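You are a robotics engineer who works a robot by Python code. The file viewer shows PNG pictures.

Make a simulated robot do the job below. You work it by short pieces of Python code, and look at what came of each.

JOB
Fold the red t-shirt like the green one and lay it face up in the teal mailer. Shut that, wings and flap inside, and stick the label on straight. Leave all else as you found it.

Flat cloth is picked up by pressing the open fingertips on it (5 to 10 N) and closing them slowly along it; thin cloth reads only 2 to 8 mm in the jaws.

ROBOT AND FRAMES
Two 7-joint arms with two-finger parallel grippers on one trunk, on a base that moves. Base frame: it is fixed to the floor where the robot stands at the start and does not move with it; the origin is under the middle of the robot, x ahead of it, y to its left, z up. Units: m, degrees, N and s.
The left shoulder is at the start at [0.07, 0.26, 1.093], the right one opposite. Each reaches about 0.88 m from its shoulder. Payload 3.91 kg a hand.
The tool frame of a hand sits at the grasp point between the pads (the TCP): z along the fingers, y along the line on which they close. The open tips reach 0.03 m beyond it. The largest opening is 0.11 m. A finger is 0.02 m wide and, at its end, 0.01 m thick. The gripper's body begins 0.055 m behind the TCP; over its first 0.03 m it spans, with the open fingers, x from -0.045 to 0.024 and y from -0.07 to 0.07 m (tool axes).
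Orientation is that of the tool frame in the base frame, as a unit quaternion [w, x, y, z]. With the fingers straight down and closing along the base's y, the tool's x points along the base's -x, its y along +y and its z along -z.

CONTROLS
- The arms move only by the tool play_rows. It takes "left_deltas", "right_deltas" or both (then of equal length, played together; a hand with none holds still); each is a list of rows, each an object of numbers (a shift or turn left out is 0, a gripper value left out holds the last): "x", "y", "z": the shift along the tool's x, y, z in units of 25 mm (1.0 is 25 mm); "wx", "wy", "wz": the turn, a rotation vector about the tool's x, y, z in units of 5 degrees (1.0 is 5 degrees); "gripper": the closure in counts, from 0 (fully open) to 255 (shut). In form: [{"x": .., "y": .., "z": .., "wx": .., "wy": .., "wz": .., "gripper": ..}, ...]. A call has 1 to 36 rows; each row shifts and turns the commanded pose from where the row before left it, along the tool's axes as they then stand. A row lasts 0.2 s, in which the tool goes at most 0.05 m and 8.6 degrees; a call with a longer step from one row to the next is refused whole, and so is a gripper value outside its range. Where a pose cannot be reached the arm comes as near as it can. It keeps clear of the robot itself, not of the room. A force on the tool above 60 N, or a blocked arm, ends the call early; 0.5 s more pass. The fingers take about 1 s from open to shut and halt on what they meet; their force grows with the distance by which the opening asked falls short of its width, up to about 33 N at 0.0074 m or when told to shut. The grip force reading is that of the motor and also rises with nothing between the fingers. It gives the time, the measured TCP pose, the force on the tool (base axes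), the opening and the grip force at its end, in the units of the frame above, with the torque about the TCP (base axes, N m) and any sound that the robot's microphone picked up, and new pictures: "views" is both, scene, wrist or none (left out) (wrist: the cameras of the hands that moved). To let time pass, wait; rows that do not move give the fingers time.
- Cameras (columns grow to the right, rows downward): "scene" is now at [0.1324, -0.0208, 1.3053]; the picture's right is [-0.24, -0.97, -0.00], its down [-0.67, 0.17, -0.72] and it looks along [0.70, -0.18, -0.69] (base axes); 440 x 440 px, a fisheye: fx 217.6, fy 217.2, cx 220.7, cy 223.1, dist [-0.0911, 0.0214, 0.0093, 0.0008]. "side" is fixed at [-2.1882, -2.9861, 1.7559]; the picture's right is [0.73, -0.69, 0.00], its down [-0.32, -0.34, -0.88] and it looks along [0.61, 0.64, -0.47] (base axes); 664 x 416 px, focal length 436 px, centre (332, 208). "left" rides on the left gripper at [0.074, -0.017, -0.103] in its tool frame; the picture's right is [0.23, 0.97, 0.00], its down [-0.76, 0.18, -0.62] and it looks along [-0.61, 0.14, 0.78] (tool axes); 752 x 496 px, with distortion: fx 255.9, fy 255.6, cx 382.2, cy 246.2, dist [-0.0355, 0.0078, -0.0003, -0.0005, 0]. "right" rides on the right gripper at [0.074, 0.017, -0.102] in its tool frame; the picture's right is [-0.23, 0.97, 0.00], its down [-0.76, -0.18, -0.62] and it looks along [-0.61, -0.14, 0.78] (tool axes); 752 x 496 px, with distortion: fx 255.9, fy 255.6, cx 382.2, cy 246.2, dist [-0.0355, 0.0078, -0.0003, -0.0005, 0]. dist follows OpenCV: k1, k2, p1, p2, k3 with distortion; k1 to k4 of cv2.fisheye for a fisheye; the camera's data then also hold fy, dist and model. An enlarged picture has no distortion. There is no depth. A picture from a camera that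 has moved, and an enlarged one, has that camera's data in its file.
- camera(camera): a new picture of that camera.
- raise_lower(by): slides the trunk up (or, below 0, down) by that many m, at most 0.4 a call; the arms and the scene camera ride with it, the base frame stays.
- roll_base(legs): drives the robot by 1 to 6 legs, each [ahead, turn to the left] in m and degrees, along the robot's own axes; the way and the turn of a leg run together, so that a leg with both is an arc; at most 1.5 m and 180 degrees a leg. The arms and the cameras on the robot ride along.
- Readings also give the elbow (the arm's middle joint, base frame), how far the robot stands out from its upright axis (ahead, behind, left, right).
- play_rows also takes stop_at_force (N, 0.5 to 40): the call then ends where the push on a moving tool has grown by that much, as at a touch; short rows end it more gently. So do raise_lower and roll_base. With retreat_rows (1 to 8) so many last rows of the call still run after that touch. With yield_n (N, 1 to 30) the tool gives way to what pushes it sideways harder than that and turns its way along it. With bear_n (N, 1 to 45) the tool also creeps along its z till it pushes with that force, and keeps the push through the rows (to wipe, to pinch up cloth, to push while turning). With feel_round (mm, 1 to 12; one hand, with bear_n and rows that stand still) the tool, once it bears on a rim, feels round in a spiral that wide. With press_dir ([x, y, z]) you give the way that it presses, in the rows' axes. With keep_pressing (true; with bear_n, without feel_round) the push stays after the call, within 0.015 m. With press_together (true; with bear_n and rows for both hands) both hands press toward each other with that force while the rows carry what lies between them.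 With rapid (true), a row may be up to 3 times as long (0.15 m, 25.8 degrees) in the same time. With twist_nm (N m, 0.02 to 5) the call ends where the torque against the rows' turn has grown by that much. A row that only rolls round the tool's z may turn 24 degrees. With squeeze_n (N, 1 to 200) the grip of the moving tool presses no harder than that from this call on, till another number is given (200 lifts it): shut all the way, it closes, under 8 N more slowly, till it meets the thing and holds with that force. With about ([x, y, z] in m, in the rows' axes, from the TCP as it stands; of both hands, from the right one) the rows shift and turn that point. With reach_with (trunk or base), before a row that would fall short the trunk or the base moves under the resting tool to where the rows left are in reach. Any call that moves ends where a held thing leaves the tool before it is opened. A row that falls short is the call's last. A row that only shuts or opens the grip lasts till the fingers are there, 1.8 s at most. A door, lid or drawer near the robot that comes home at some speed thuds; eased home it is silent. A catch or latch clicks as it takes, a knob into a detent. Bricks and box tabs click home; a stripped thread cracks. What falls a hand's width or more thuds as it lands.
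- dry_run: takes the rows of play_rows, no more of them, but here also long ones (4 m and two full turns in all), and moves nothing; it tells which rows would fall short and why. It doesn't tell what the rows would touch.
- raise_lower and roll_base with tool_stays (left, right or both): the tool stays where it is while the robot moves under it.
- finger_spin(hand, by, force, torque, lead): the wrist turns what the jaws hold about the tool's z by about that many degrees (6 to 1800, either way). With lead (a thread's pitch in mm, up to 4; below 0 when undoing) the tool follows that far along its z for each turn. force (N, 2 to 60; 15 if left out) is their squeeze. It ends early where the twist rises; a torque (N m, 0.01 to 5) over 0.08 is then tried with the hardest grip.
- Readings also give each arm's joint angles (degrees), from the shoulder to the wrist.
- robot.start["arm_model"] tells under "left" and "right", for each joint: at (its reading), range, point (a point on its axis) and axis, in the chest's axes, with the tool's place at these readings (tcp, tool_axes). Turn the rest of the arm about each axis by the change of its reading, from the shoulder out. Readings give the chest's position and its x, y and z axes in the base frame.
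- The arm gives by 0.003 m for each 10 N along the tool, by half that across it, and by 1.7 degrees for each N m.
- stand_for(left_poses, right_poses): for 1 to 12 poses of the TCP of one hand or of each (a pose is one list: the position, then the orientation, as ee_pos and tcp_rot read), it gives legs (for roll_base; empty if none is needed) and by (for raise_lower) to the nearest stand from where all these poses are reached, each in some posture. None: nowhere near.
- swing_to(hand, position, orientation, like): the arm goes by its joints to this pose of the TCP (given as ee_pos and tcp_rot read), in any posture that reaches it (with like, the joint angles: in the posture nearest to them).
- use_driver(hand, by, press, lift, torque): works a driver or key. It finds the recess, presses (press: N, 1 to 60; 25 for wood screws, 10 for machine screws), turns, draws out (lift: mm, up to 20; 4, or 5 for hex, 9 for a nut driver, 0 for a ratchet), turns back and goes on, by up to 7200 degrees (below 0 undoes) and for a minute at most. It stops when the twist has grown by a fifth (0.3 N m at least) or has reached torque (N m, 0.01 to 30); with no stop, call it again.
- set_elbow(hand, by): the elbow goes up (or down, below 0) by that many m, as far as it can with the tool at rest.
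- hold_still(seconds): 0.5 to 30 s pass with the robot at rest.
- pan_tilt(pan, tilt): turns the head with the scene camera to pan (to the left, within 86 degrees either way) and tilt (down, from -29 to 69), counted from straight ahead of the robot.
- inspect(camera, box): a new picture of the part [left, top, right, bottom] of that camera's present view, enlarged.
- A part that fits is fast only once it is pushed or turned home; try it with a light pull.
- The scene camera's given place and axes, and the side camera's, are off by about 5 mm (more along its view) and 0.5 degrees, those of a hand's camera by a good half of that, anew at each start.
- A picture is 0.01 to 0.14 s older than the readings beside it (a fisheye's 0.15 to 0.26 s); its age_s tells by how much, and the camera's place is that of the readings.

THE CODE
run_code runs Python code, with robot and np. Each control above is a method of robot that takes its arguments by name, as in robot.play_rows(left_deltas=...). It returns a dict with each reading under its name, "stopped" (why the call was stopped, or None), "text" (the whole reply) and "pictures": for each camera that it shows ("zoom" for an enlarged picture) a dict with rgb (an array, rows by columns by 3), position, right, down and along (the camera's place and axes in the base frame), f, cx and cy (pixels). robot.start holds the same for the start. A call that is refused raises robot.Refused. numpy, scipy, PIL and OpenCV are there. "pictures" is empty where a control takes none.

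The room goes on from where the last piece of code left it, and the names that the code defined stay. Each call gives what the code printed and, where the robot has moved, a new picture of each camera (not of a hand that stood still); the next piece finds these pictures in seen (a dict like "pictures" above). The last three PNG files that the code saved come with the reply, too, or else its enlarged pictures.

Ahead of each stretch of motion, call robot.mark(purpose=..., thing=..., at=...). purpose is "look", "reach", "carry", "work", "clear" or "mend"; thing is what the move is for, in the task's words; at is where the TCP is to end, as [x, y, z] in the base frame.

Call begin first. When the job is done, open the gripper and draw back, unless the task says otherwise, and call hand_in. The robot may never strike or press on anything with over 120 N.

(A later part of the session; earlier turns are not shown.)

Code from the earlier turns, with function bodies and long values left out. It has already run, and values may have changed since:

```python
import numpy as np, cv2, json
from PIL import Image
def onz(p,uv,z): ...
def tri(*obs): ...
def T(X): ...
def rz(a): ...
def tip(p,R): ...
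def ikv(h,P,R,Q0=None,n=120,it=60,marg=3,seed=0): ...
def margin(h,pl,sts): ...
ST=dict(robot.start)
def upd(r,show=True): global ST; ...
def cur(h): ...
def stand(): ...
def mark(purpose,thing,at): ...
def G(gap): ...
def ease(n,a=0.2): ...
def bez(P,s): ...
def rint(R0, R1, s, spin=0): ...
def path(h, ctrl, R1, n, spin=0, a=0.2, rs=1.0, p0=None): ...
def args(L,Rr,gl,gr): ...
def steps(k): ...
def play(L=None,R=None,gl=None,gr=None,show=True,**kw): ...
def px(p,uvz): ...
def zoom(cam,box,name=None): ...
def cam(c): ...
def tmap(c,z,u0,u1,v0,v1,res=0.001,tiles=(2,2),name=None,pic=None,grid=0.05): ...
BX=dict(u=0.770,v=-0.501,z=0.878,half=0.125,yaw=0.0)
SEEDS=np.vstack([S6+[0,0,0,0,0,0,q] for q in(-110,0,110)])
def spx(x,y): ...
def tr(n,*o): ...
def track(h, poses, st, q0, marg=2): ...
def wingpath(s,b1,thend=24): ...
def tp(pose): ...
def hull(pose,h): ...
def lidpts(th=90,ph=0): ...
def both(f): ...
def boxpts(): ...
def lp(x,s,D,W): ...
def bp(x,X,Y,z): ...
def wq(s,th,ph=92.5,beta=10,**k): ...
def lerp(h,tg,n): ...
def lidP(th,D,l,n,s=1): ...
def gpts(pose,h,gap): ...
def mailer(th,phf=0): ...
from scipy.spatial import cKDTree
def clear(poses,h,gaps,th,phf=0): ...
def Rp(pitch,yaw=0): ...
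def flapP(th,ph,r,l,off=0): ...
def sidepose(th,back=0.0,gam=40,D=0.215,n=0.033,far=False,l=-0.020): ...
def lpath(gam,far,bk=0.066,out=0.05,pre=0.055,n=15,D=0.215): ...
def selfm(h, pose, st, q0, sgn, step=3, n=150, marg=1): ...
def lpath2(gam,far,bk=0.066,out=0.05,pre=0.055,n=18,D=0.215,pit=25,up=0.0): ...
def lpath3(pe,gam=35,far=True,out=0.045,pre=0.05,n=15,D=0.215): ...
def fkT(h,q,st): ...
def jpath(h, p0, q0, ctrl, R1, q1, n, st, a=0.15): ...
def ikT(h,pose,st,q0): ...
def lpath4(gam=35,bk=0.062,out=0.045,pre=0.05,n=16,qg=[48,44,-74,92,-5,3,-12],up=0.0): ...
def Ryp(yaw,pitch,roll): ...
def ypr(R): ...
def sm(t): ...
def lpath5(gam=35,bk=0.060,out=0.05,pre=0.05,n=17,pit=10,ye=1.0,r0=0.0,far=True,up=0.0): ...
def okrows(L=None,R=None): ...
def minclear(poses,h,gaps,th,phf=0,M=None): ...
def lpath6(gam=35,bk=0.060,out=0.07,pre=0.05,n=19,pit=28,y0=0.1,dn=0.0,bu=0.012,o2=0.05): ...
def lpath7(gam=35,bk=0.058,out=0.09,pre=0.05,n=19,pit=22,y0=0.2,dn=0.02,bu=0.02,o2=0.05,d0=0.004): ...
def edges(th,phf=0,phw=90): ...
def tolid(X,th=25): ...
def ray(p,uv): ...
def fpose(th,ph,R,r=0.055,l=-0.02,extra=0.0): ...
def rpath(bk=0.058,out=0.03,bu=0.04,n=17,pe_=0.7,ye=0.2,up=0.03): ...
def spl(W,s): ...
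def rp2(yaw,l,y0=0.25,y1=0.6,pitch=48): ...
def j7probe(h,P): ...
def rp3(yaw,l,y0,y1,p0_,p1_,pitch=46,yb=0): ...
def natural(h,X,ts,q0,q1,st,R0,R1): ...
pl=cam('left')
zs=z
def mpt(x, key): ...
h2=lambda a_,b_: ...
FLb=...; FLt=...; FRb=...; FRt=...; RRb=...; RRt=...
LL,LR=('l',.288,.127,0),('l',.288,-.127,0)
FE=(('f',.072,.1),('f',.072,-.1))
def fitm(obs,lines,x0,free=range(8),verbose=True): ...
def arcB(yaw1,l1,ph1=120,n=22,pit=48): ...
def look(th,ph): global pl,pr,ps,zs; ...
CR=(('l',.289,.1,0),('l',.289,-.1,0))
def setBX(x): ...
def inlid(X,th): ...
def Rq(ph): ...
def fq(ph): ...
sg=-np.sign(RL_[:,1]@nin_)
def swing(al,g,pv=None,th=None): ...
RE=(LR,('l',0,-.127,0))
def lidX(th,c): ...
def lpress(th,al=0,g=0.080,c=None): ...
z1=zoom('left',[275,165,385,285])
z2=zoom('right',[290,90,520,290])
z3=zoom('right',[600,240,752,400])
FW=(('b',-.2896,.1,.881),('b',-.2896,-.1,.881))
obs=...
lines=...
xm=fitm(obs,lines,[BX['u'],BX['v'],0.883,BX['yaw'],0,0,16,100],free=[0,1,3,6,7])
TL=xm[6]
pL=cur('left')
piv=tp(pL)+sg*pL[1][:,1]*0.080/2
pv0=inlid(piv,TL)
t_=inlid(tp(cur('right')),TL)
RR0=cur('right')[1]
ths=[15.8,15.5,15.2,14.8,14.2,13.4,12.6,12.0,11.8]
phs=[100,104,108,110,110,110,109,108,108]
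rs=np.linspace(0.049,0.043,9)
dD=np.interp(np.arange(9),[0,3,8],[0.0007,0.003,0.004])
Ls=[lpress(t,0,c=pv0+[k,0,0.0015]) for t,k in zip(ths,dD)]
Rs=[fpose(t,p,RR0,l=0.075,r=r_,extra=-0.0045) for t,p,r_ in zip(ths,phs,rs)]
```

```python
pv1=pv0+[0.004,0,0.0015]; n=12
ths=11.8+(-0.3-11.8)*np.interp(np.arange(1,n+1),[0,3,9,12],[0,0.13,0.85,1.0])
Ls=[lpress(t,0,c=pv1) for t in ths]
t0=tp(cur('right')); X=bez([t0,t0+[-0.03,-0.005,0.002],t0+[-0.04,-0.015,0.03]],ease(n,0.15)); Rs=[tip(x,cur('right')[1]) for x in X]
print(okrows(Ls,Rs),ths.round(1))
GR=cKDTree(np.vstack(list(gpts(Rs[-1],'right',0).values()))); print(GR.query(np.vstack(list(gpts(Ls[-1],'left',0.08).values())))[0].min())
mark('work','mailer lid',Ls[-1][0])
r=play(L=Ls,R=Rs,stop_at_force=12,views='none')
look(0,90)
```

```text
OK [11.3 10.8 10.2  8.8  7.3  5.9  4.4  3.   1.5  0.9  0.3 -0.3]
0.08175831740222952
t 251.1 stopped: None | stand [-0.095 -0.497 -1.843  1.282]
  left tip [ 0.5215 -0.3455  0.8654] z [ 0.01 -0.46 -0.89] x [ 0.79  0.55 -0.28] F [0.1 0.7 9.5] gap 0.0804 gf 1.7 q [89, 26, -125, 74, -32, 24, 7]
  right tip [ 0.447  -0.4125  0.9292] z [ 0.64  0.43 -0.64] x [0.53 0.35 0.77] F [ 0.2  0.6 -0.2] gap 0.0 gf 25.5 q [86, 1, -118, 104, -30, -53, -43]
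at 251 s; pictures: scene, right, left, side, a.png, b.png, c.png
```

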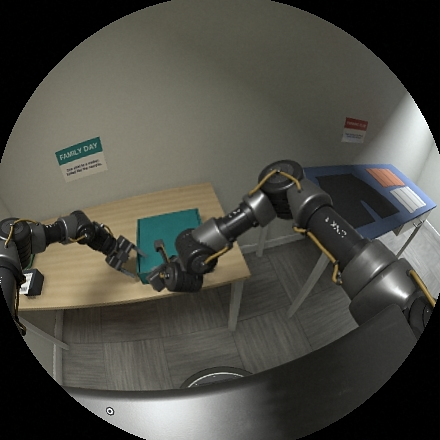

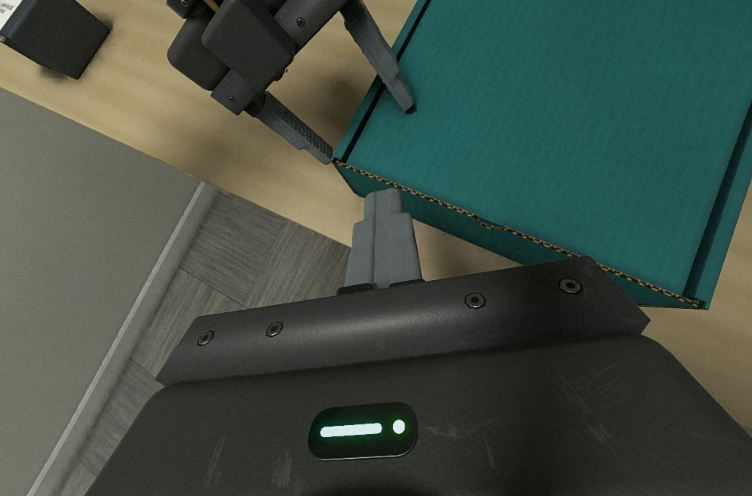

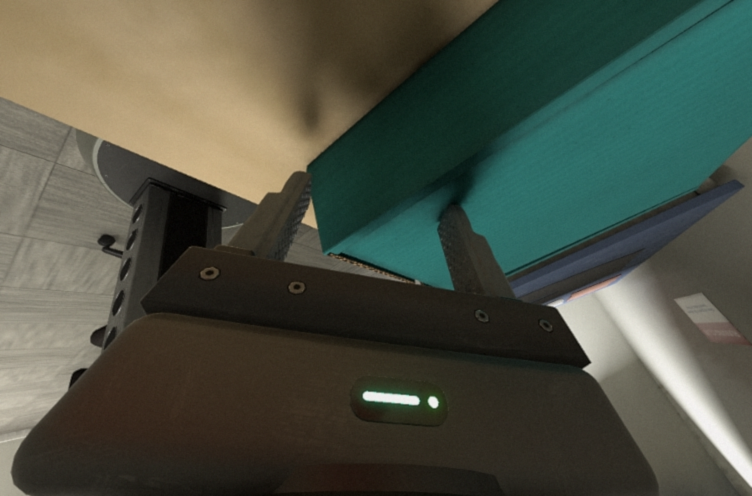

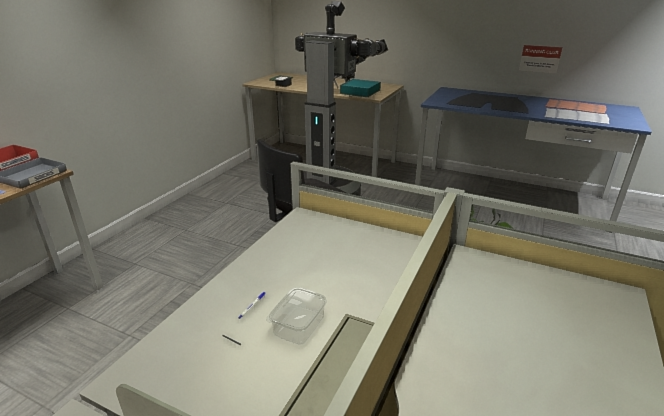

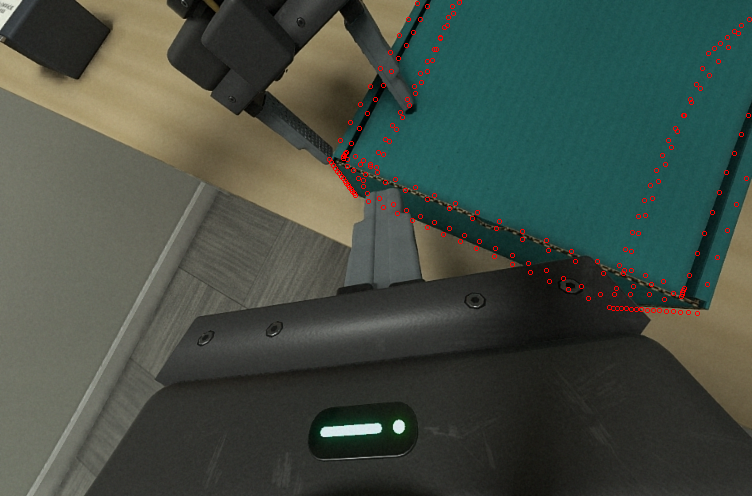

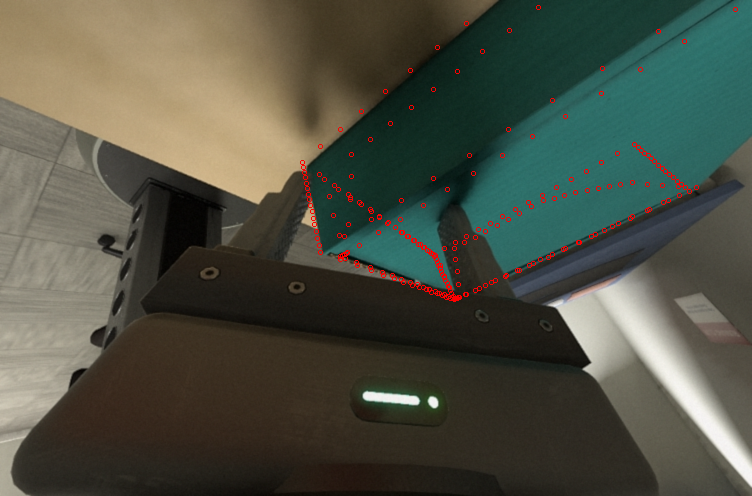

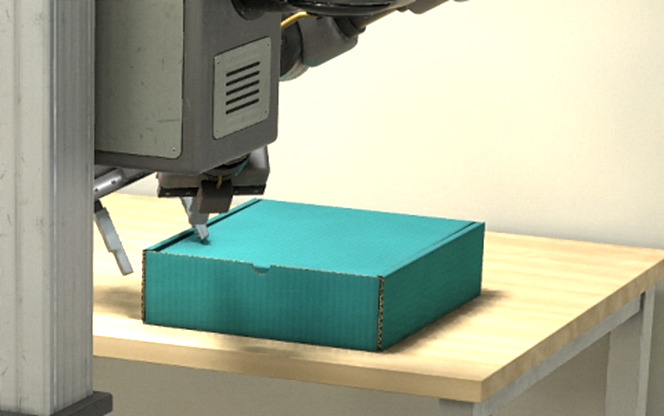

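```python
def RH(pitch,yaw,cam_left=True): return Rp(pitch,yaw)@rz(-90 if cam_left else 90)
print(RH(0,0).round(2))
def LP(yaw,cl=True): return [tip([0.471,0.294,0.877],RH(0,yaw,cl)),tip([0.42,0.294,0.877],RH(0,yaw,cl)),tip([0.45,0.294,0.93],RH(0,yaw,cl))]
def LQ(yaw,cl=True): return [tip([0.555,-0.475,0.90],RH(10,yaw-2,cl)),tip([0.50,-0.473,0.91],RH(10,yaw-2,cl))]
RQ=[tip([0.64,-0.478,0.885],Rp(55,50)),tip([0.55,-0.475,0.885],Rp(55,50))]
sts=[(u,-0.497+(u+0.094)*np.tan(np.radians(-1.85)),hd,z) for u in(-0.094,-0.03,0.03,0.09) for hd in(-1.85,-12,8) for z in(1.0,1.07,1.14,1.21)]
import time as _t; t_0=_t.time()
for yaw in(0,15):
    m1=margin('left',LP(yaw),sts); m2=margin('left',LQ(yaw),sts)
    if yaw==0: m3=margin('right',RQ,sts)
    print('yaw',yaw)
    for s_,a1,a2,a3 in zip(sts,m1,m2,m3):
        if min(a1,a2)>0: print('  ',np.round(s_,3),a1,a2,a3)
print(_t.time()-t_0); print(SEEDS)
```

```text
[[ 0.  0.  1.]
 [ 1. -0.  0.]
 [ 0.  1.  0.]]
yaw 0
   [-0.094 -0.497 -1.85   1.   ] 16.0 8.0 16.0
   [-0.094 -0.497 -1.85   1.07 ] 16.0 8.0 16.0
   [-0.094 -0.497 -1.85   1.14 ] 16.0 12.0 16.0
   [-0.094 -0.497 -1.85   1.21 ] 16.0 16.0 16.0
   [ -0.094  -0.497 -12.      1.07 ] 16.0 4.0 4.0
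   [ -0.094  -0.497 -12.      1.14 ] 16.0 12.0 0.0
   [ -0.094  -0.497 -12.      1.21 ] 16.0 16.0 0.0
   [-0.094 -0.497  8.     1.   ] 16.0 16.0 16.0
   [-0.094 -0.497  8.     1.07 ] 16.0 16.0 16.0
   [-0.094 -0.497  8.     1.14 ] 16.0 16.0 16.0
   [-0.03  -0.499 -1.85   1.14 ] 16.0 8.0 16.0
   [-0.03  -0.499 -1.85   1.21 ] 16.0 16.0 16.0
   [ -0.03   -0.499 -12.      1.14 ] 16.0 8.0 16.0
   [ -0.03   -0.499 -12.      1.21 ] 16.0 16.0 12.0
   [-0.03  -0.499  8.     1.   ] 16.0 4.0 16.0
   [-0.03  -0.499  8.     1.07 ] 16.0 4.0 16.0
   [-0.03  -0.499  8.     1.14 ] 16.0 8.0 16.0
   [-0.03  -0.499  8.     1.21 ] 16.0 16.0 16.0
   [ 0.03  -0.501 -1.85   1.14 ] 16.0 8.0 16.0
   [ 0.03  -0.501 -1.85   1.21 ] 16.0 16.0 16.0
   [  0.03   -0.501 -12.      1.14 ] 16.0 4.0 16.0
   [  0.03   -0.501 -12.      1.21 ] 16.0 12.0 16.0
   [ 0.03  -0.501  8.     1.14 ] 16.0 8.0 16.0
   [ 0.03  -0.501  8.     1.21 ] 16.0 16.0 16.0
   [ 0.09  -0.503 -1.85   1.14 ] 16.0 4.0 16.0
   [ 0.09  -0.503 -1.85   1.21 ] 16.0 16.0 16.0
   [  0.09   -0.503 -12.      1.21 ] 16.0 8.0 16.0
   [ 0.09  -0.503  8.     1.14 ] 16.0 8.0 8.0
   [ 0.09  -0.503  8.     1.21 ] 16.0 16.0 12.0
yaw 15
   [-0.094 -0.497 -1.85   1.21 ] 16.0 8.0 16.0
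   [ -0.094  -0.497 -12.      1.14 ] 16.0 4.0 0.0
   [ -0.094  -0.497 -12.      1.21 ] 16.0 8.0 0.0
   [-0.094 -0.497  8.     1.07 ] 16.0 4.0 16.0
   [-0.094 -0.497  8.     1.14 ] 16.0 4.0 16.0
   [-0.094 -0.497  8.     1.21 ] 16.0 8.0 16.0
   [-0.03  -0.499 -1.85   1.21 ] 16.0 4.0 16.0
   [ -0.03   -0.499 -12.      1.21 ] 16.0 8.0 12.0
   [-0.03  -0.499  8.     1.21 ] 16.0 4.0 16.0
   [ 0.03  -0.501 -1.85   1.21 ] 16.0 4.0 16.0
   [  0.03   -0.501 -12.      1.21 ] 16.0 8.0 16.0
   [ 0.03  -0.501  8.     1.21 ] 16.0 4.0 16.0
   [ 0.09  -0.503 -1.85   1.21 ] 8.0 8.0 16.0
   [  0.09   -0.503 -12.      1.21 ] 16.0 8.0 16.0
   [ 0.09  -0.503  8.     1.21 ] 16.0 4.0 12.0
15.197605848312378
[[ 110.   10. -125.   85.  -50.   20. -110.]
 [ 100.   -5. -110.  110.  -60.    0. -110.]
 [  80.   20.  -90.  110.  -60.  -20. -110.]
 [ 110.   30. -135.  120.  -10.    0. -110.]
 [  60.   50.  -70.  110.    0.  -30. -110.]
 [  50.   20.  -70.  120.  -60.  -50. -110.]
 [  30.   40.  -40.  120.  -20.  -60. -110.]
 [ 110.   10. -125.   85.  -50.   20.    0.]
 [ 100.   -5. -110.  110.  -60.    0.    0.]
 [  80.   20.  -90.  110.  -60.  -20.    0.]
 [ 110.   30. -135.  120.  -10.    0.    0.]
 [  60.   50.  -70.  110.    0.  -30.    0.]
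 [  50.   20.  -70.  120.  -60.  -50.    0.]
 [  30.   40.  -40.  120.  -20.  -60.    0.]
 [ 110.   10. -125.   85.  -50.   20.  110.]
 [ 100.   -5. -110.  110.  -60.    0.  110.]
 [  80.   20.  -90.  110.  -60.  -20.  110.]
 [ 110.   30. -135.  120.  -10.    0.  110.]
 [  60.   50.  -70.  110.    0.  -30.  110.]
 [  50.   20.  -70.  120.  -60.  -50.  110.]
 [  30.   40.  -40.  120.  -20.  -60.  110.]]
at 251 s; pictures: none, as the robot has not moved
```

```python
st=stand()
def sols(h,pose,st,k=5):
    Rb=rz(st[2]); P=Rb.T@(pose[0]-np.array([st[0],st[1],st[3]])); R=Rb.T@pose[1]
    Q,e,mg,pts=ikv(h,P,R,n=150); ok=np.where(e<0.001)[0]
    if len(ok)==0: print('    none',e.min().round(3)); return
    ok=ok[np.argsort(pts[ok,3,2])]
    for i in ok[np.linspace(0,len(ok)-1,k).astype(int)]: print('    ',Q[i].round(0),'elbow',(Rb@pts[i,3]+[st[0],st[1],st[3]]).round(2))
for z_ in(1.282,1.22,1.17):
    s2=(st[0],st[1],st[2],z_); print('chest',z_)
    print('  pick'); sols('left',LP(0)[0],s2,4); print('  place'); sols('left',LQ(0)[0],s2,5)
print(px(cam('scene'),[0.51,0.294,0.877]),px(cam('right'),[0.51,0.294,0.877]))
z1=zoom('scene',[5,255,55,305]); Image.fromarray(z1['rgb']).resize((880,880),Image.LANCZOS).save('a.png')
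z2=zoom('right',[0,0,125,90],'b.png'); z3=zoom('side',[268,68,300,92],'c.png')
```

```text
chest 1.282
  pick
    none 0.03
  place
     [ 12.  -8. -38.  84.  40. -18. -94.] elbow [ 0.08 -0.31  0.92]
     [   6.  -20.  -18.   86.   23.  -11. -109.] elbow [ 0.05 -0.38  0.93]
     [ 24.   2. -63.  81.  56. -29. -78.] elbow [ 0.15 -0.26  0.94]
     [  78.  -13. -141.   77.  -71.  -81.  121.] elbow [ 0.33 -0.35  1.18]
     [  79.   -1. -140.   87.   -9.  -88.   60.] elbow [ 0.35 -0.28  1.19]
chest 1.22
  pick
     [ 40.  48. 144.   9. -16. -71. 162.] elbow [0.13 0.05 1.02]
     [ 28.  53. -30.  10.  16.  60. -18.] elbow [0.13 0.05 1.02]
     [ 27.  55. -14.  13. -15.  59. -47.] elbow [0.12 0.06 1.04]
     [ 48.  49. 144.  18.  10. -77. 138.] elbow [0.15 0.05 1.04]
  place
     [  15.   -8.  -40.   94.   45.  -27. -102.] elbow [ 0.1  -0.32  0.87]
     [   8.  -20.  -22.   95.   29.  -21. -114.] elbow [ 0.05 -0.38  0.88]
     [ 25.   2. -61.  91.  60. -36. -89.] elbow [ 0.16 -0.26  0.88]
     [  78.   -2. -120.   88.  -79.  -91.  108.] elbow [ 0.35 -0.29  1.13]
     [  84.    4. -137.   96.    6.  -91.   40.] elbow [ 0.36 -0.25  1.16]
chest 1.17
  pick
     [ 30.  54. -56.   6.  51.  50.  22.] elbow [0.13 0.05 0.97]
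     [  9.  58.   9.  40. -21.  42. -47.] elbow [0.05 0.08 0.98]
     [ 12.  64. -29.  38.  25.  42.  -6.] elbow [0.06 0.09 1.  ]
     [ 61.  51. 135.  28.  43. -80. 110.] elbow [0.18 0.06 1.04]
  place
     [  15.  -13.  -36.  100.   45.  -32. -112.] elbow [ 0.1  -0.34  0.82]
     [  11.  -20.  -26.  101.   36.  -29. -118.] elbow [ 0.07 -0.38  0.83]
     [ 29.   1. -61.  98.  66. -43. -97.] elbow [ 0.18 -0.26  0.85]
     [  76.    5. -103.   95.  -80.  -95.   93.] elbow [ 0.35 -0.25  1.07]
     [  88.    4. -141.  101.   43.  -93.    9.] elbow [ 0.36 -0.25  1.13]
[ 24.724  284.5552] [-3.8521 19.7065]
at 251 s; pictures: a.png, b.png, c.png
```

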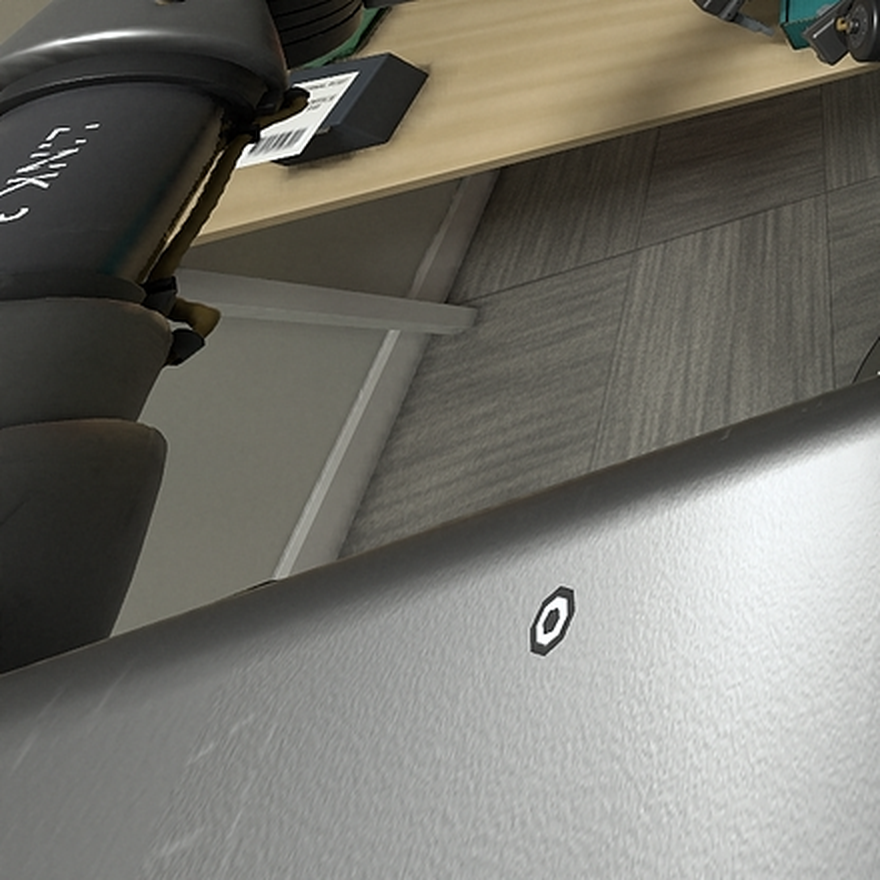

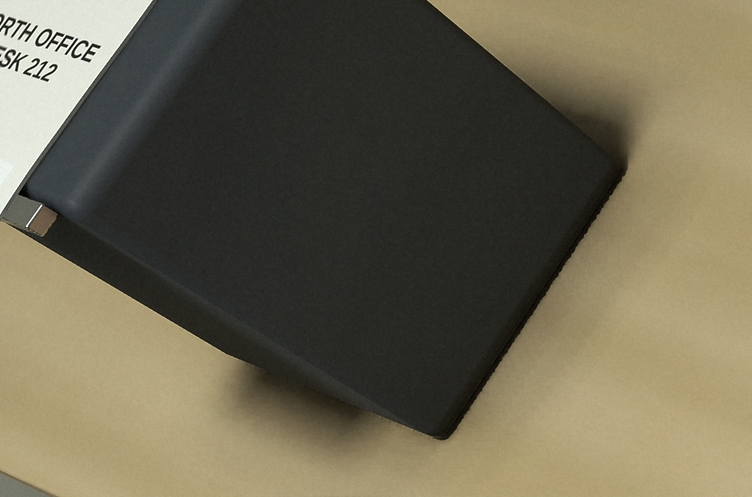

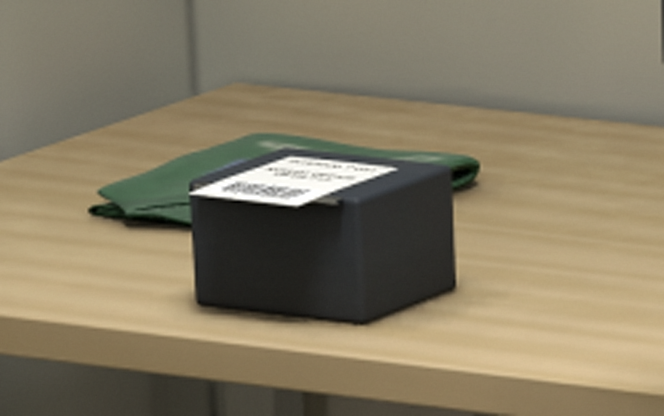

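```python
DZ=np.array([0,0,0.09]); up=lambda P:(P[0]+DZ,P[1])
pL=cur('left'); t0=tp(pL); PRE=tip([0.405,0.294,0.877],RH(0,0))
qg=ikT('left',up(PRE),st,[14,62,-25,38,20,45,-10]); print(qg.round(0))
n=24; s=ease(n,0.15)
X=spl([t0,t0+[-0.001,0.006,0.03],t0+[-0.006,0.03,0.075],[0.475,-0.12,0.995],[0.425,0.13,0.99],tp(up(PRE))],s)
Lp,Q=natural('left',X,sm((s-0.02)/0.98)*0.5+0.5*np.clip((s-0.04)/0.96,0,1),ST['left_joint angles'],qg,st,pL[1],PRE[1]); Lp[-1]=up(PRE)
print(steps(args(Lp,None,None,None)),okrows(Lp))
for p,q in list(zip(Lp,Q))[::3]: print('  ',tp(p).round(3),p[1][:,2].round(2),q.round(0))
pick=up(LP(0)[0]); lift=up(tip([0.45,0.294,0.93],RH(0,0)))
for vv in(-0.475,-0.45,-0.42):
    mid=up(tip([0.50,-0.1,0.96],RH(5,-10))); pl1=up(tip([0.545,vv,0.93],RH(10,-2))); pl2=up(tip([0.545,vv,0.90],RH(10,-2))); pl3=up(tip([0.50,vv,0.91],RH(10,-2)))
    print(vv,robot.dry_run(**args(Lp+[pick,lift,mid,pl1,pl2,pl3],None,None,None))['text'][:250])
```

```text
[ -7.  64. -16.  45.  32.  42.  -4.]
{'left_deltas': (np.float64(0.035), np.float64(9.0), 24)} OK
   [ 0.521 -0.344  0.875] [ 0.01 -0.47 -0.88] [  90.   27. -125.   75.  -32.   24.    7.]
   [ 0.514 -0.31   0.946] [ 0.07 -0.65 -0.76] [  92.   42. -118.   84.  -29.   27.    7.]
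   [ 0.496 -0.222  0.988] [ 0.27 -0.82 -0.51] [  80.   63. -102.   91.  -20.   32.    5.]
   [ 0.476 -0.124  0.995] [ 0.47 -0.81 -0.36] [ 58.  75. -84.  91.  -9.  37.   3.]
   [ 0.455 -0.025  0.996] [ 0.62 -0.72 -0.31] [ 35.  82. -66.  87.   3.  41.   1.]
   [0.435 0.073 0.994] [ 0.73 -0.61 -0.31] [ 11.  85. -48.  78.  14.  45.  -1.]
   [0.419 0.172 0.985] [ 0.85 -0.45 -0.27] [ -8.  81. -31.  63.  25.  48.  -3.]
   [0.408 0.266 0.972] [ 0.99 -0.12 -0.05] [-10.  67. -18.  49.  31.  44.  -4.]
-0.475 left hand would fall short: row 28, 29, 30 (row 28: the arm would meet the other arm; short by 0.087 m and 2.0 degrees; the last pose is in reach with the trunk moved by 0.1 m; with reach_with the robot looks for a place from which the rows are in re
-0.45 left hand would fall short: row 28, 29, 30 (row 28: the arm would meet the other arm; short by 0.063 m and 1.0 degrees; the last pose is in reach with the trunk moved by -0.1 m; with reach_with the robot looks for a place from which the rows are in r
-0.42 left hand would fall short: row 28, 29, 30 (row 28: the arm would meet the other arm; short by 0.035 m and 1.0 degrees; the last pose is in reach with the trunk moved by -0.05 m; with reach_with the robot looks for a place from which the rows are in
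at 251 s; pictures: scene, side
```

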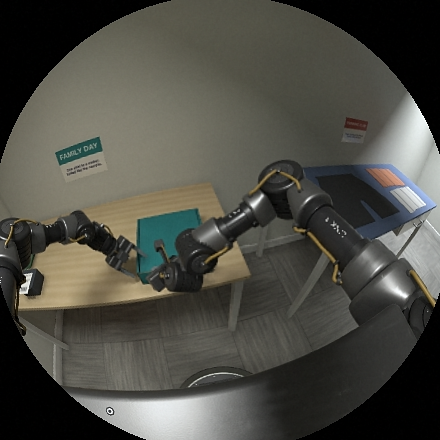

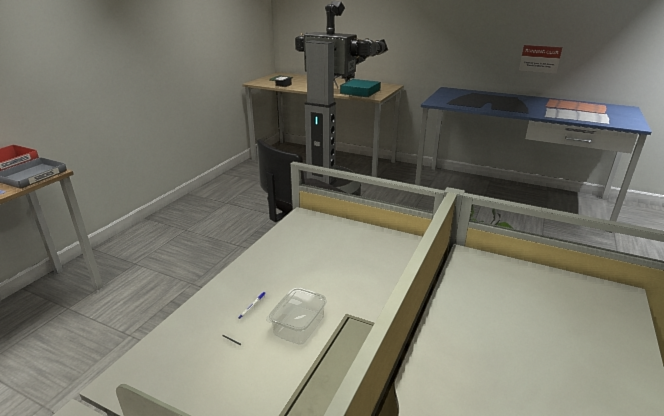

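```python
Lp=[tip(x,R) for x,R in zip(X,rint(pL[1],PRE[1],np.clip((s-0.03)/0.97,0,1)))]
def rwait(pitch,yaw): 
    W=up(tip([0.655,-0.53,0.95],Rp(pitch,yaw))); t0=tp(cur('right')); k=16
    P=path('right',[t0+[0.0,-0.02,0.07],tp(W)+[-0.08,0,0],tp(W)],W[1],k); return P+[W]*(n-k),W
for pitch,yaw in((55,55),(50,65)):
  Rp_,W=rwait(pitch,yaw); pr1=up(tip([0.64,-0.478,0.888],W[1]))
  for vv in(-0.475,-0.45):
    mid=up(tip([0.50,-0.1,0.96],RH(5,-10))); pl1=up(tip([0.545,vv,0.93],RH(10,-2))); pl2=up(tip([0.545,vv,0.90],RH(10,-2))); pl3=up(tip([0.50,vv,0.91],RH(10,-2)))
    print(pitch,yaw,vv,robot.dry_run(**args(Lp+[pick,lift,mid,pl1,pl2,pl2,pl3],Rp_+[W]*5+[pr1]*2,None,None))['text'][:350])
print(steps(args(Lp,Rp_,None,None)))
```

```text
55 55 -0.475 every row is in reach
55 55 -0.45 every row is in reach
50 65 -0.475 every row is in reach
50 65 -0.45 every row is in reach
{'left_deltas': (np.float64(0.034), np.float64(4.4), 24), 'right_deltas': (np.float64(0.022), np.float64(2.4), 24)}
at 251 s; pictures: scene, side
```

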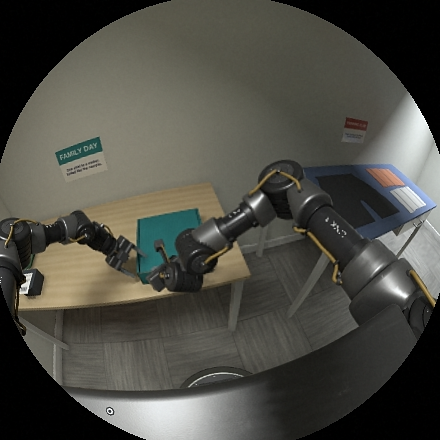

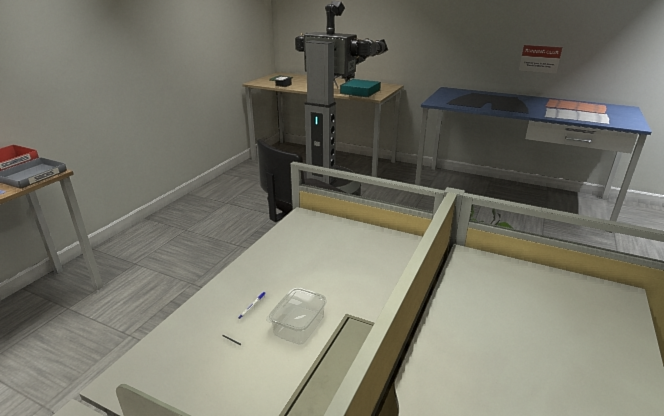

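```python
Rp_,W=rwait(55,55); gsl=list(np.interp(np.arange(n),[0,7,14,n],[0.080,0.080,0.032,0.032]))
M0={k:cKDTree(v) for k,v in mailer(0,90).items()}
c=minclear(Lp,'left',gsl,0,M=M0); c2=minclear(Rp_,'right',[0]*n,0,M=M0); print((c[:10]*1000).round(),(c2[:10]*1000).round())
print([round(cKDTree(np.vstack(list(gpts(a_,'left',g_).values()))).query(np.vstack(list(gpts(b_,'right',0).values())))[0].min(),3) for a_,b_,g_ in list(zip(Lp,Rp_,gsl))[:10]])
if c[1:].min()>0.008 and c2.min()>0.02:
    mark('reach','label',LP(0)[0][0])
    r=play(L=Lp,R=Rp_,gl=[G(g_) for g_ in gsl],views='none')
    pl=cam('left'); pl_hi=pl; zl_hi=zoom('left',[250,80,520,300],'a.png'); pr=cam('right'); zs=zoom('side',[330,55,395,105],'c.png')
```

```text
[  4.  15.  34.  64.  94. 123. 151. 178. 206. 234.] [ 55.  64.  75.  86.  97. 107. 116. 123. 130. 136.]
[np.float64(0.083), np.float64(0.089), np.float64(0.101), np.float64(0.108), np.float64(0.13), np.float64(0.165), np.float64(0.206), np.float64(0.246), np.float64(0.29), np.float64(0.335)]
t 257.2 stopped: None | stand [-0.094 -0.497 -1.843  1.282]
  left tip [0.4072 0.2933 0.9731] z [ 1.   -0.   -0.02] x [0.   1.   0.01] F [ 0.2 -0.4  0.2] gap 0.0318 gf 0.1 q [14, 62, -65, 20, 66, 31, 33]
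  right tip [ 0.655  -0.5296  1.0399] z [ 0.33  0.47 -0.82] x [0.47 0.67 0.58] F [-0.1  0.5 -0.2] gap 0.0 gf 25.2 q [100, 6, -120, 55, -32, 23, -80]
at 257 s; pictures: scene, right, left, side, a.png, c.png
```

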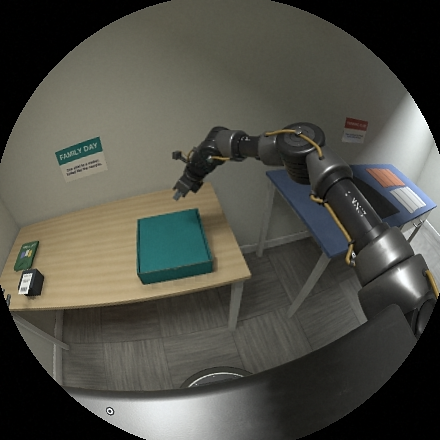

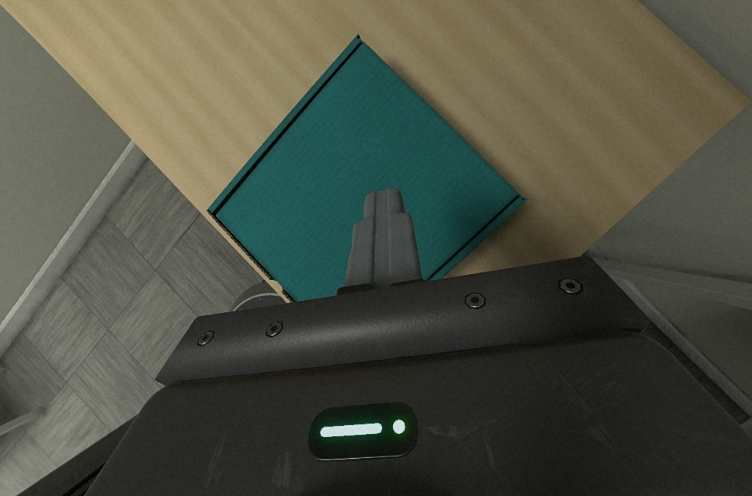

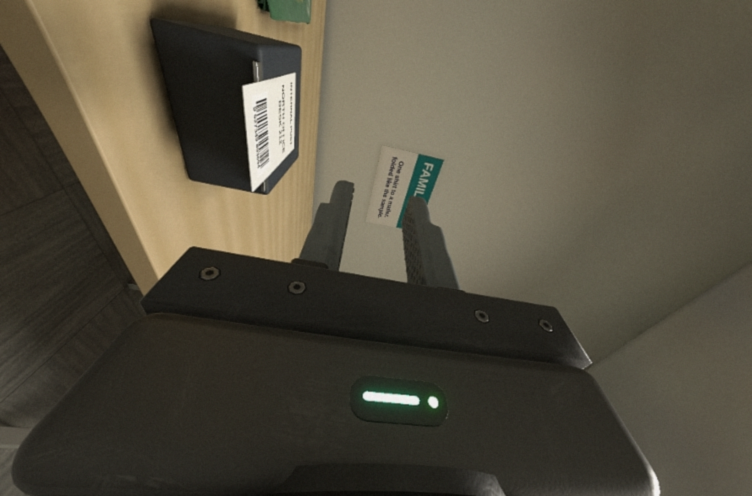

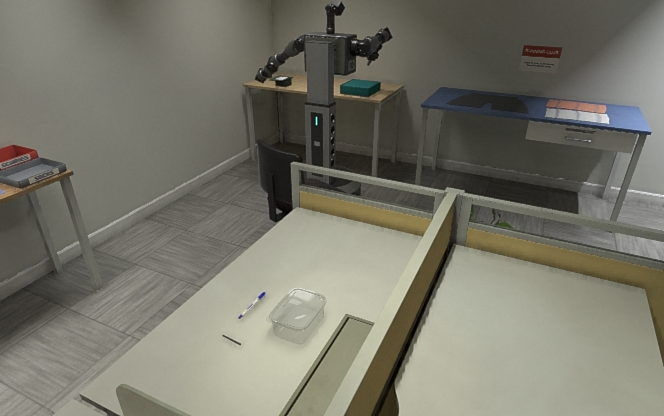

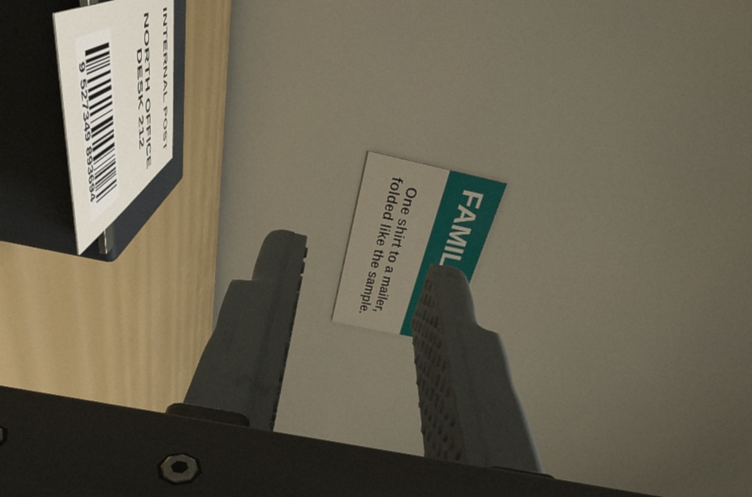

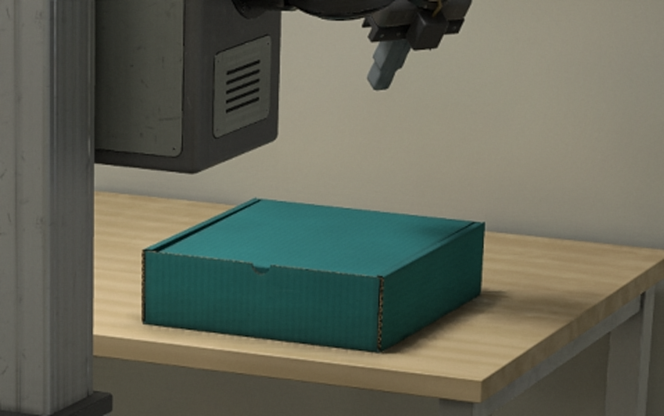

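```python
zl_hi=zoom('left',[200,55,340,205],'a.png')
zsc=zoom('scene',[14,266,48,300]); Image.fromarray(zsc['rgb']).resize((880,880),Image.LANCZOS).save('b.png')
raw=tmap('right',0.881,0.44,0.81,-0.66,-0.30,res=0.0005,tiles=(2,2),name='c.png')
```

```text
at 257 s; pictures: a.png, b.png, c.png
```

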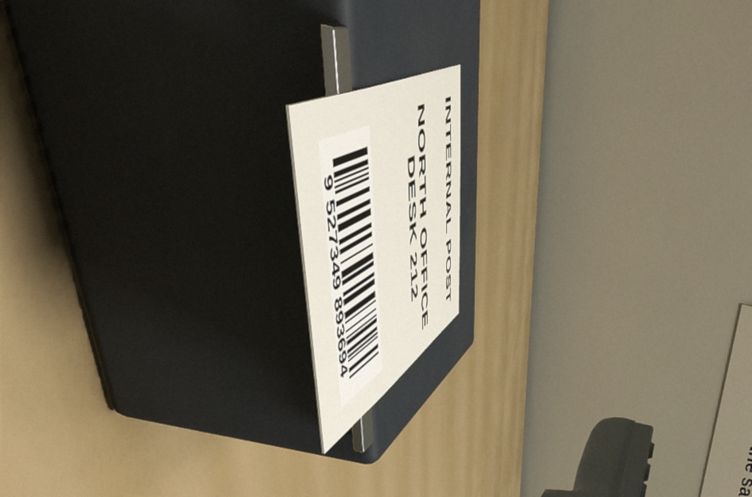

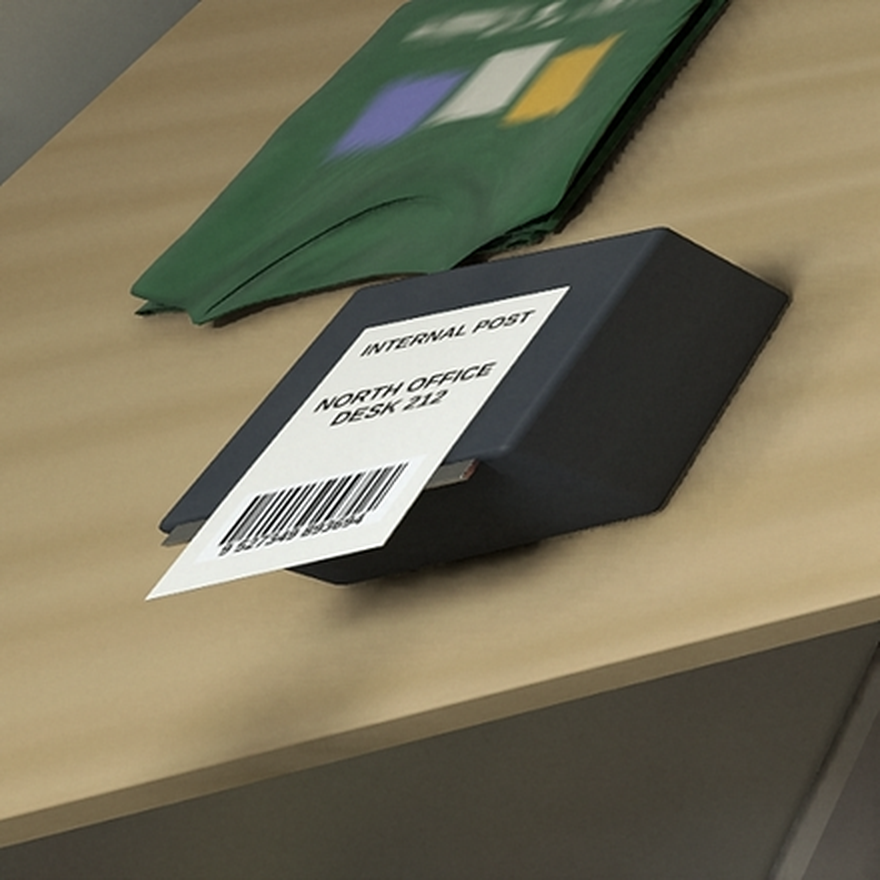

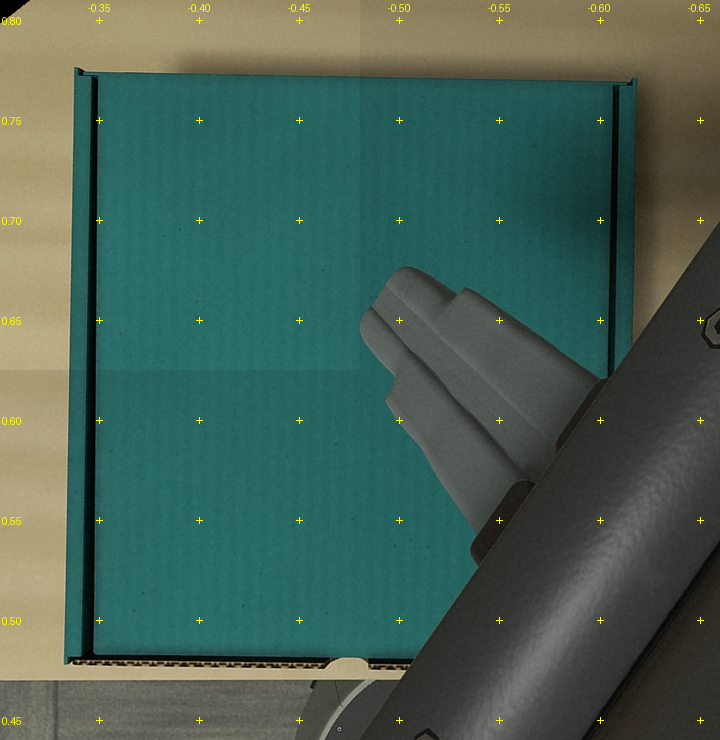

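```python
BX['u'],BX['v'],BX['yaw']=0.7705,-0.4782,-1.07
cl=[(287,104),(324,454),(459,314),(460,65)]; cs=[(146,600),(383,546),(569,286),(364,328)]
LC=[]
for a1,a2 in zip(cl,cs):
    Xb,e=tri((zl_hi,a1),(zsc,h2(*a2))); LC.append(T(Xb)); print(T(Xb).round(4),e)
LC=np.array(LC); zl=LC[:,2].mean(); on=T(onz(zl_hi,cl,zl)); print(on.round(4))
for C in(LC,on):
    print('yaw long',[round(np.degrees(np.arctan2((C[j]-C[i])[1],(C[j]-C[i])[0])),2) for i,j in((0,3),(1,2))],'short',[round(np.degrees(np.arctan2((C[j]-C[i])[1],(C[j]-C[i])[0]))-90,2) for i,j in((1,0),(2,3))])
by=zl-tp(cur('left'))[2]; print(by)
if -0.105<by<-0.085:
    mark('reach','label',[0.44,0.294,zl])
    r=upd(robot.raise_lower(by=float(by)))
    pl=cam('left'); zl_lo=zoom('left',[300,60,460,220],'a.png'); zs=zoom('side',[250,62,300,96],'c.png')
```

```text
[0.459  0.3305 0.8756] [0.0013, 0.0013]
[0.4574 0.2539 0.876 ] [0.0012, 0.0012]
[0.5719 0.2528 0.8773] [0.0012, 0.0012]
[0.5734 0.3294 0.8771] [0.0013, 0.0013]
[[0.4541 0.331  0.8765]
 [0.4535 0.2555 0.8765]
 [0.5708 0.2526 0.8765]
 [0.5711 0.3291 0.8765]]
yaw long [np.float64(-0.58), np.float64(-0.54)] short [np.float64(-1.22), np.float64(-1.09)]
yaw long [np.float64(-0.93), np.float64(-1.41)] short [np.float64(-0.46), np.float64(-0.21)]
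-0.09662075345740262
t 259.0 stopped: None | stand [-0.094 -0.497 -1.849  1.185]
  left tip [0.4066 0.2929 0.8766] z [ 1.   -0.   -0.02] x [0.   1.   0.01] F [-0.1 -0.4 -0.1] gap 0.0318 gf 0.0 q [15, 63, -66, 20, 66, 30, 33]
  right tip [ 0.6551 -0.5305  0.9443] z [ 0.33  0.47 -0.82] x [0.47 0.67 0.58] F [-0.2  0.3 -0.3] gap 0.0 gf 26.0 q [100, 6, -121, 55, -31, 24, -79]
at 259 s; pictures: scene, right, left, side, a.png, c.png
```

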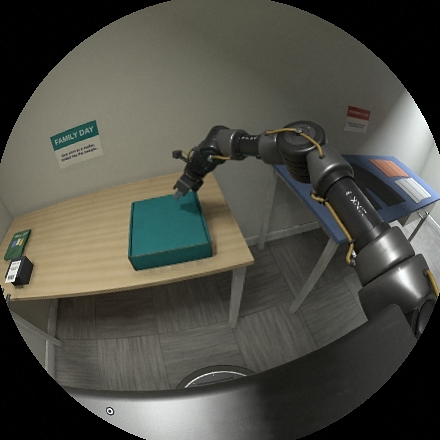

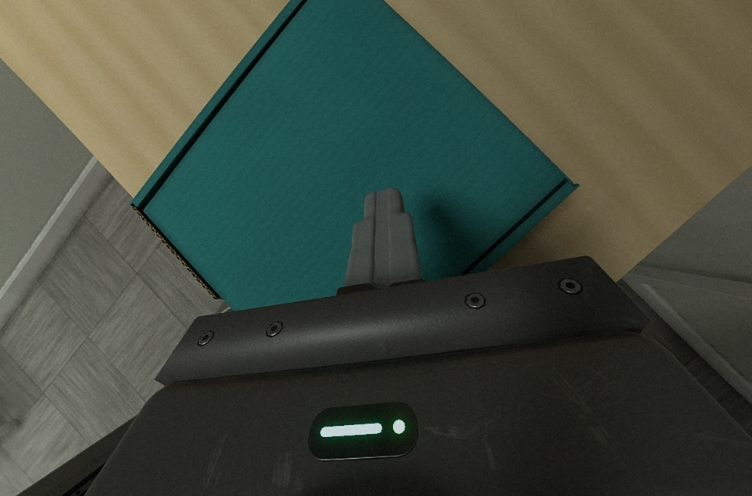

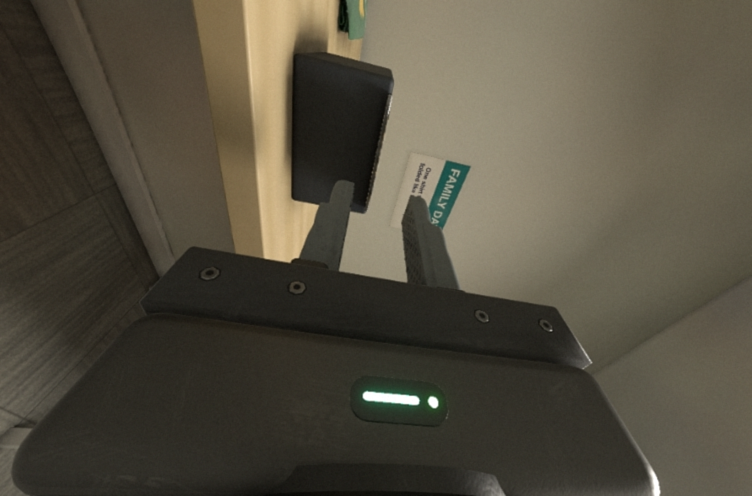

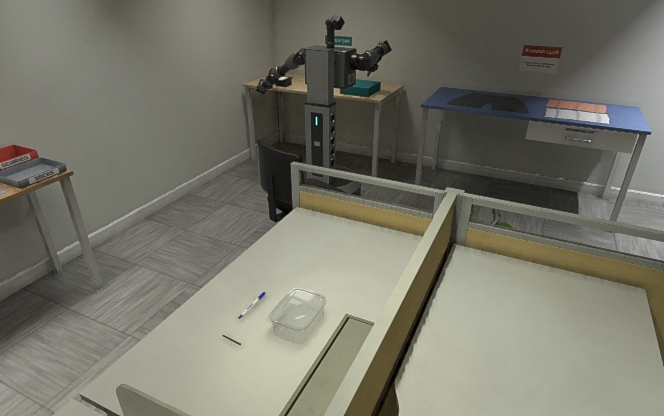

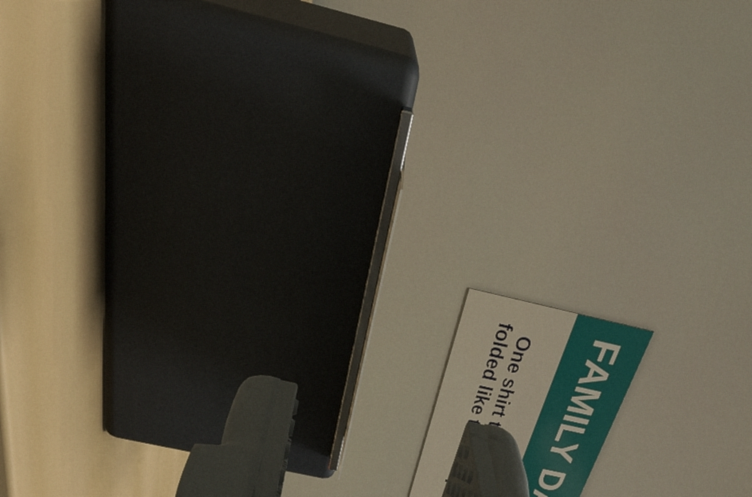

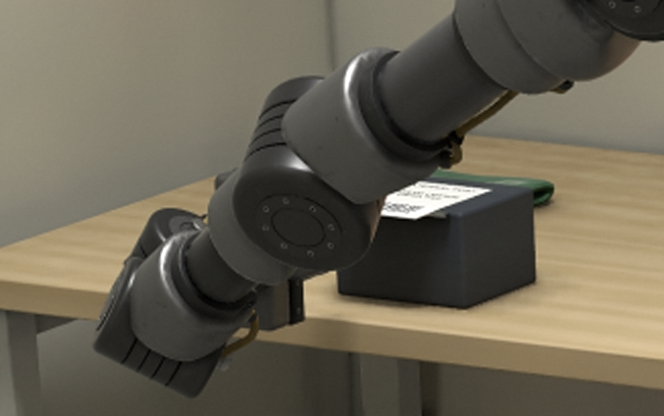

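```python
z1=zoom('left',[355,100,415,160]); z2=zoom('left',[345,160,405,220])
im=np.vstack([np.clip(z_['rgb']*2.0,0,255).astype(np.uint8) for z_ in(z1,z2)]); Image.fromarray(im).save('a.png')
print([px(z1,c).round(0) for c in LC[[0]]],[px(z2,c).round(0) for c in LC[[1]]],T(z1['position']))
```

```text
[array([416., 151.])] [array([332., 440.])] [0.2681 0.3688 0.8646]
at 259 s; pictures: a.png
```

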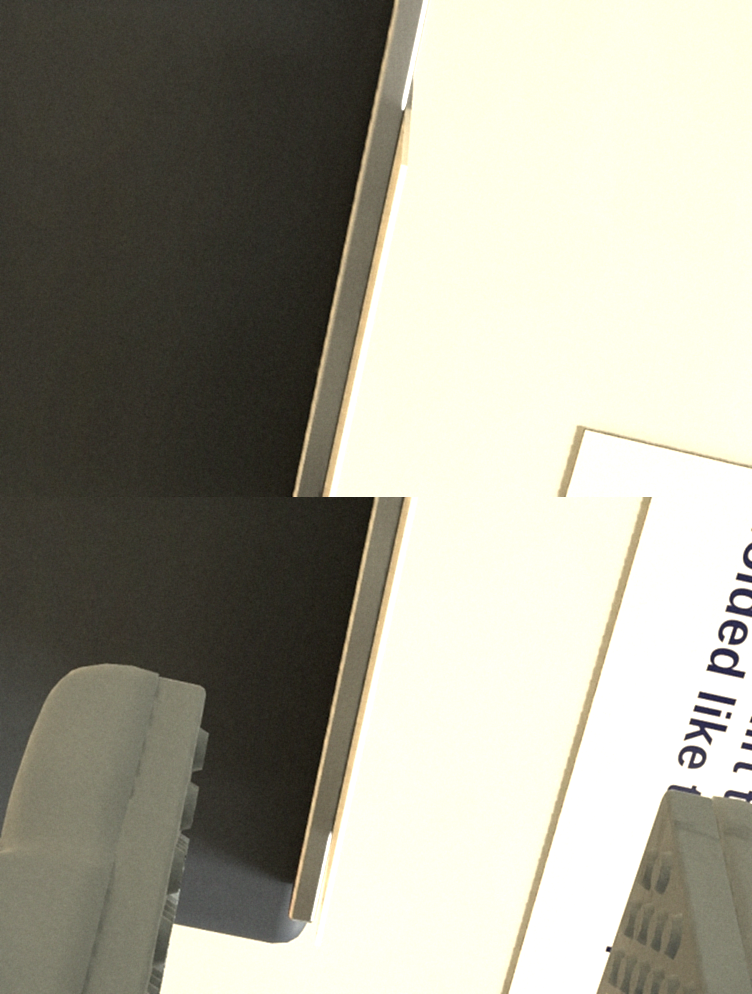

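```python
NC=[]
for a1,(p_,a2) in zip(((286,104),(323,454)),((z1,(404,165)),(z2,(319,445)))):
    Xb,e=tri((zl_hi,a1),(p_,a2)); NC.append(T(Xb)); print(T(Xb).round(4),e)
NC=np.array(NC); zl2=NC[:,2].mean(); on=T(onz(zl_hi,cl,zl2+0.0003)); print(on.round(4), np.linalg.norm(on[0]-on[1]),np.linalg.norm(on[0]-on[3]))
C=on; print('yaw long',[round(np.degrees(np.arctan2((C[j]-C[i])[1],(C[j]-C[i])[0])),2) for i,j in((0,3),(1,2))],'short',[round(np.degrees(np.arctan2((C[j]-C[i])[1],(C[j]-C[i])[0]))-90,2) for i,j in((1,0),(2,3))])
print('peel edge',T(onz(zl_hi,[(335,27),(365,451)],zl2-0.001)).round(4))
print(cur('left')[1].round(4),ypr(cur('left')[1]))
```

```text
[0.4575 0.3299 0.8747] [0.0003, 0.0003]
[0.4568 0.2534 0.8747] [0.0, 0.0]
[[0.4573 0.3303 0.875 ]
 [0.4567 0.2535 0.875 ]
 [0.576  0.2506 0.875 ]
 [0.5763 0.3284 0.875 ]] 0.07681286697165432 0.11902436678460661
yaw long [np.float64(-0.93), np.float64(-1.41)] short [np.float64(-0.46), np.float64(-0.21)]
peel edge [[0.4864 0.3414 0.8737]
 [0.4853 0.2395 0.8737]]
[[ 0.0037  0.0158  0.9999]
 [ 0.9999 -0.0132 -0.0035]
 [ 0.0131  0.9998 -0.0159]] [ -0.2026   0.9091 -89.2478]
at 259 s; pictures: none, as the robot has not moved
```

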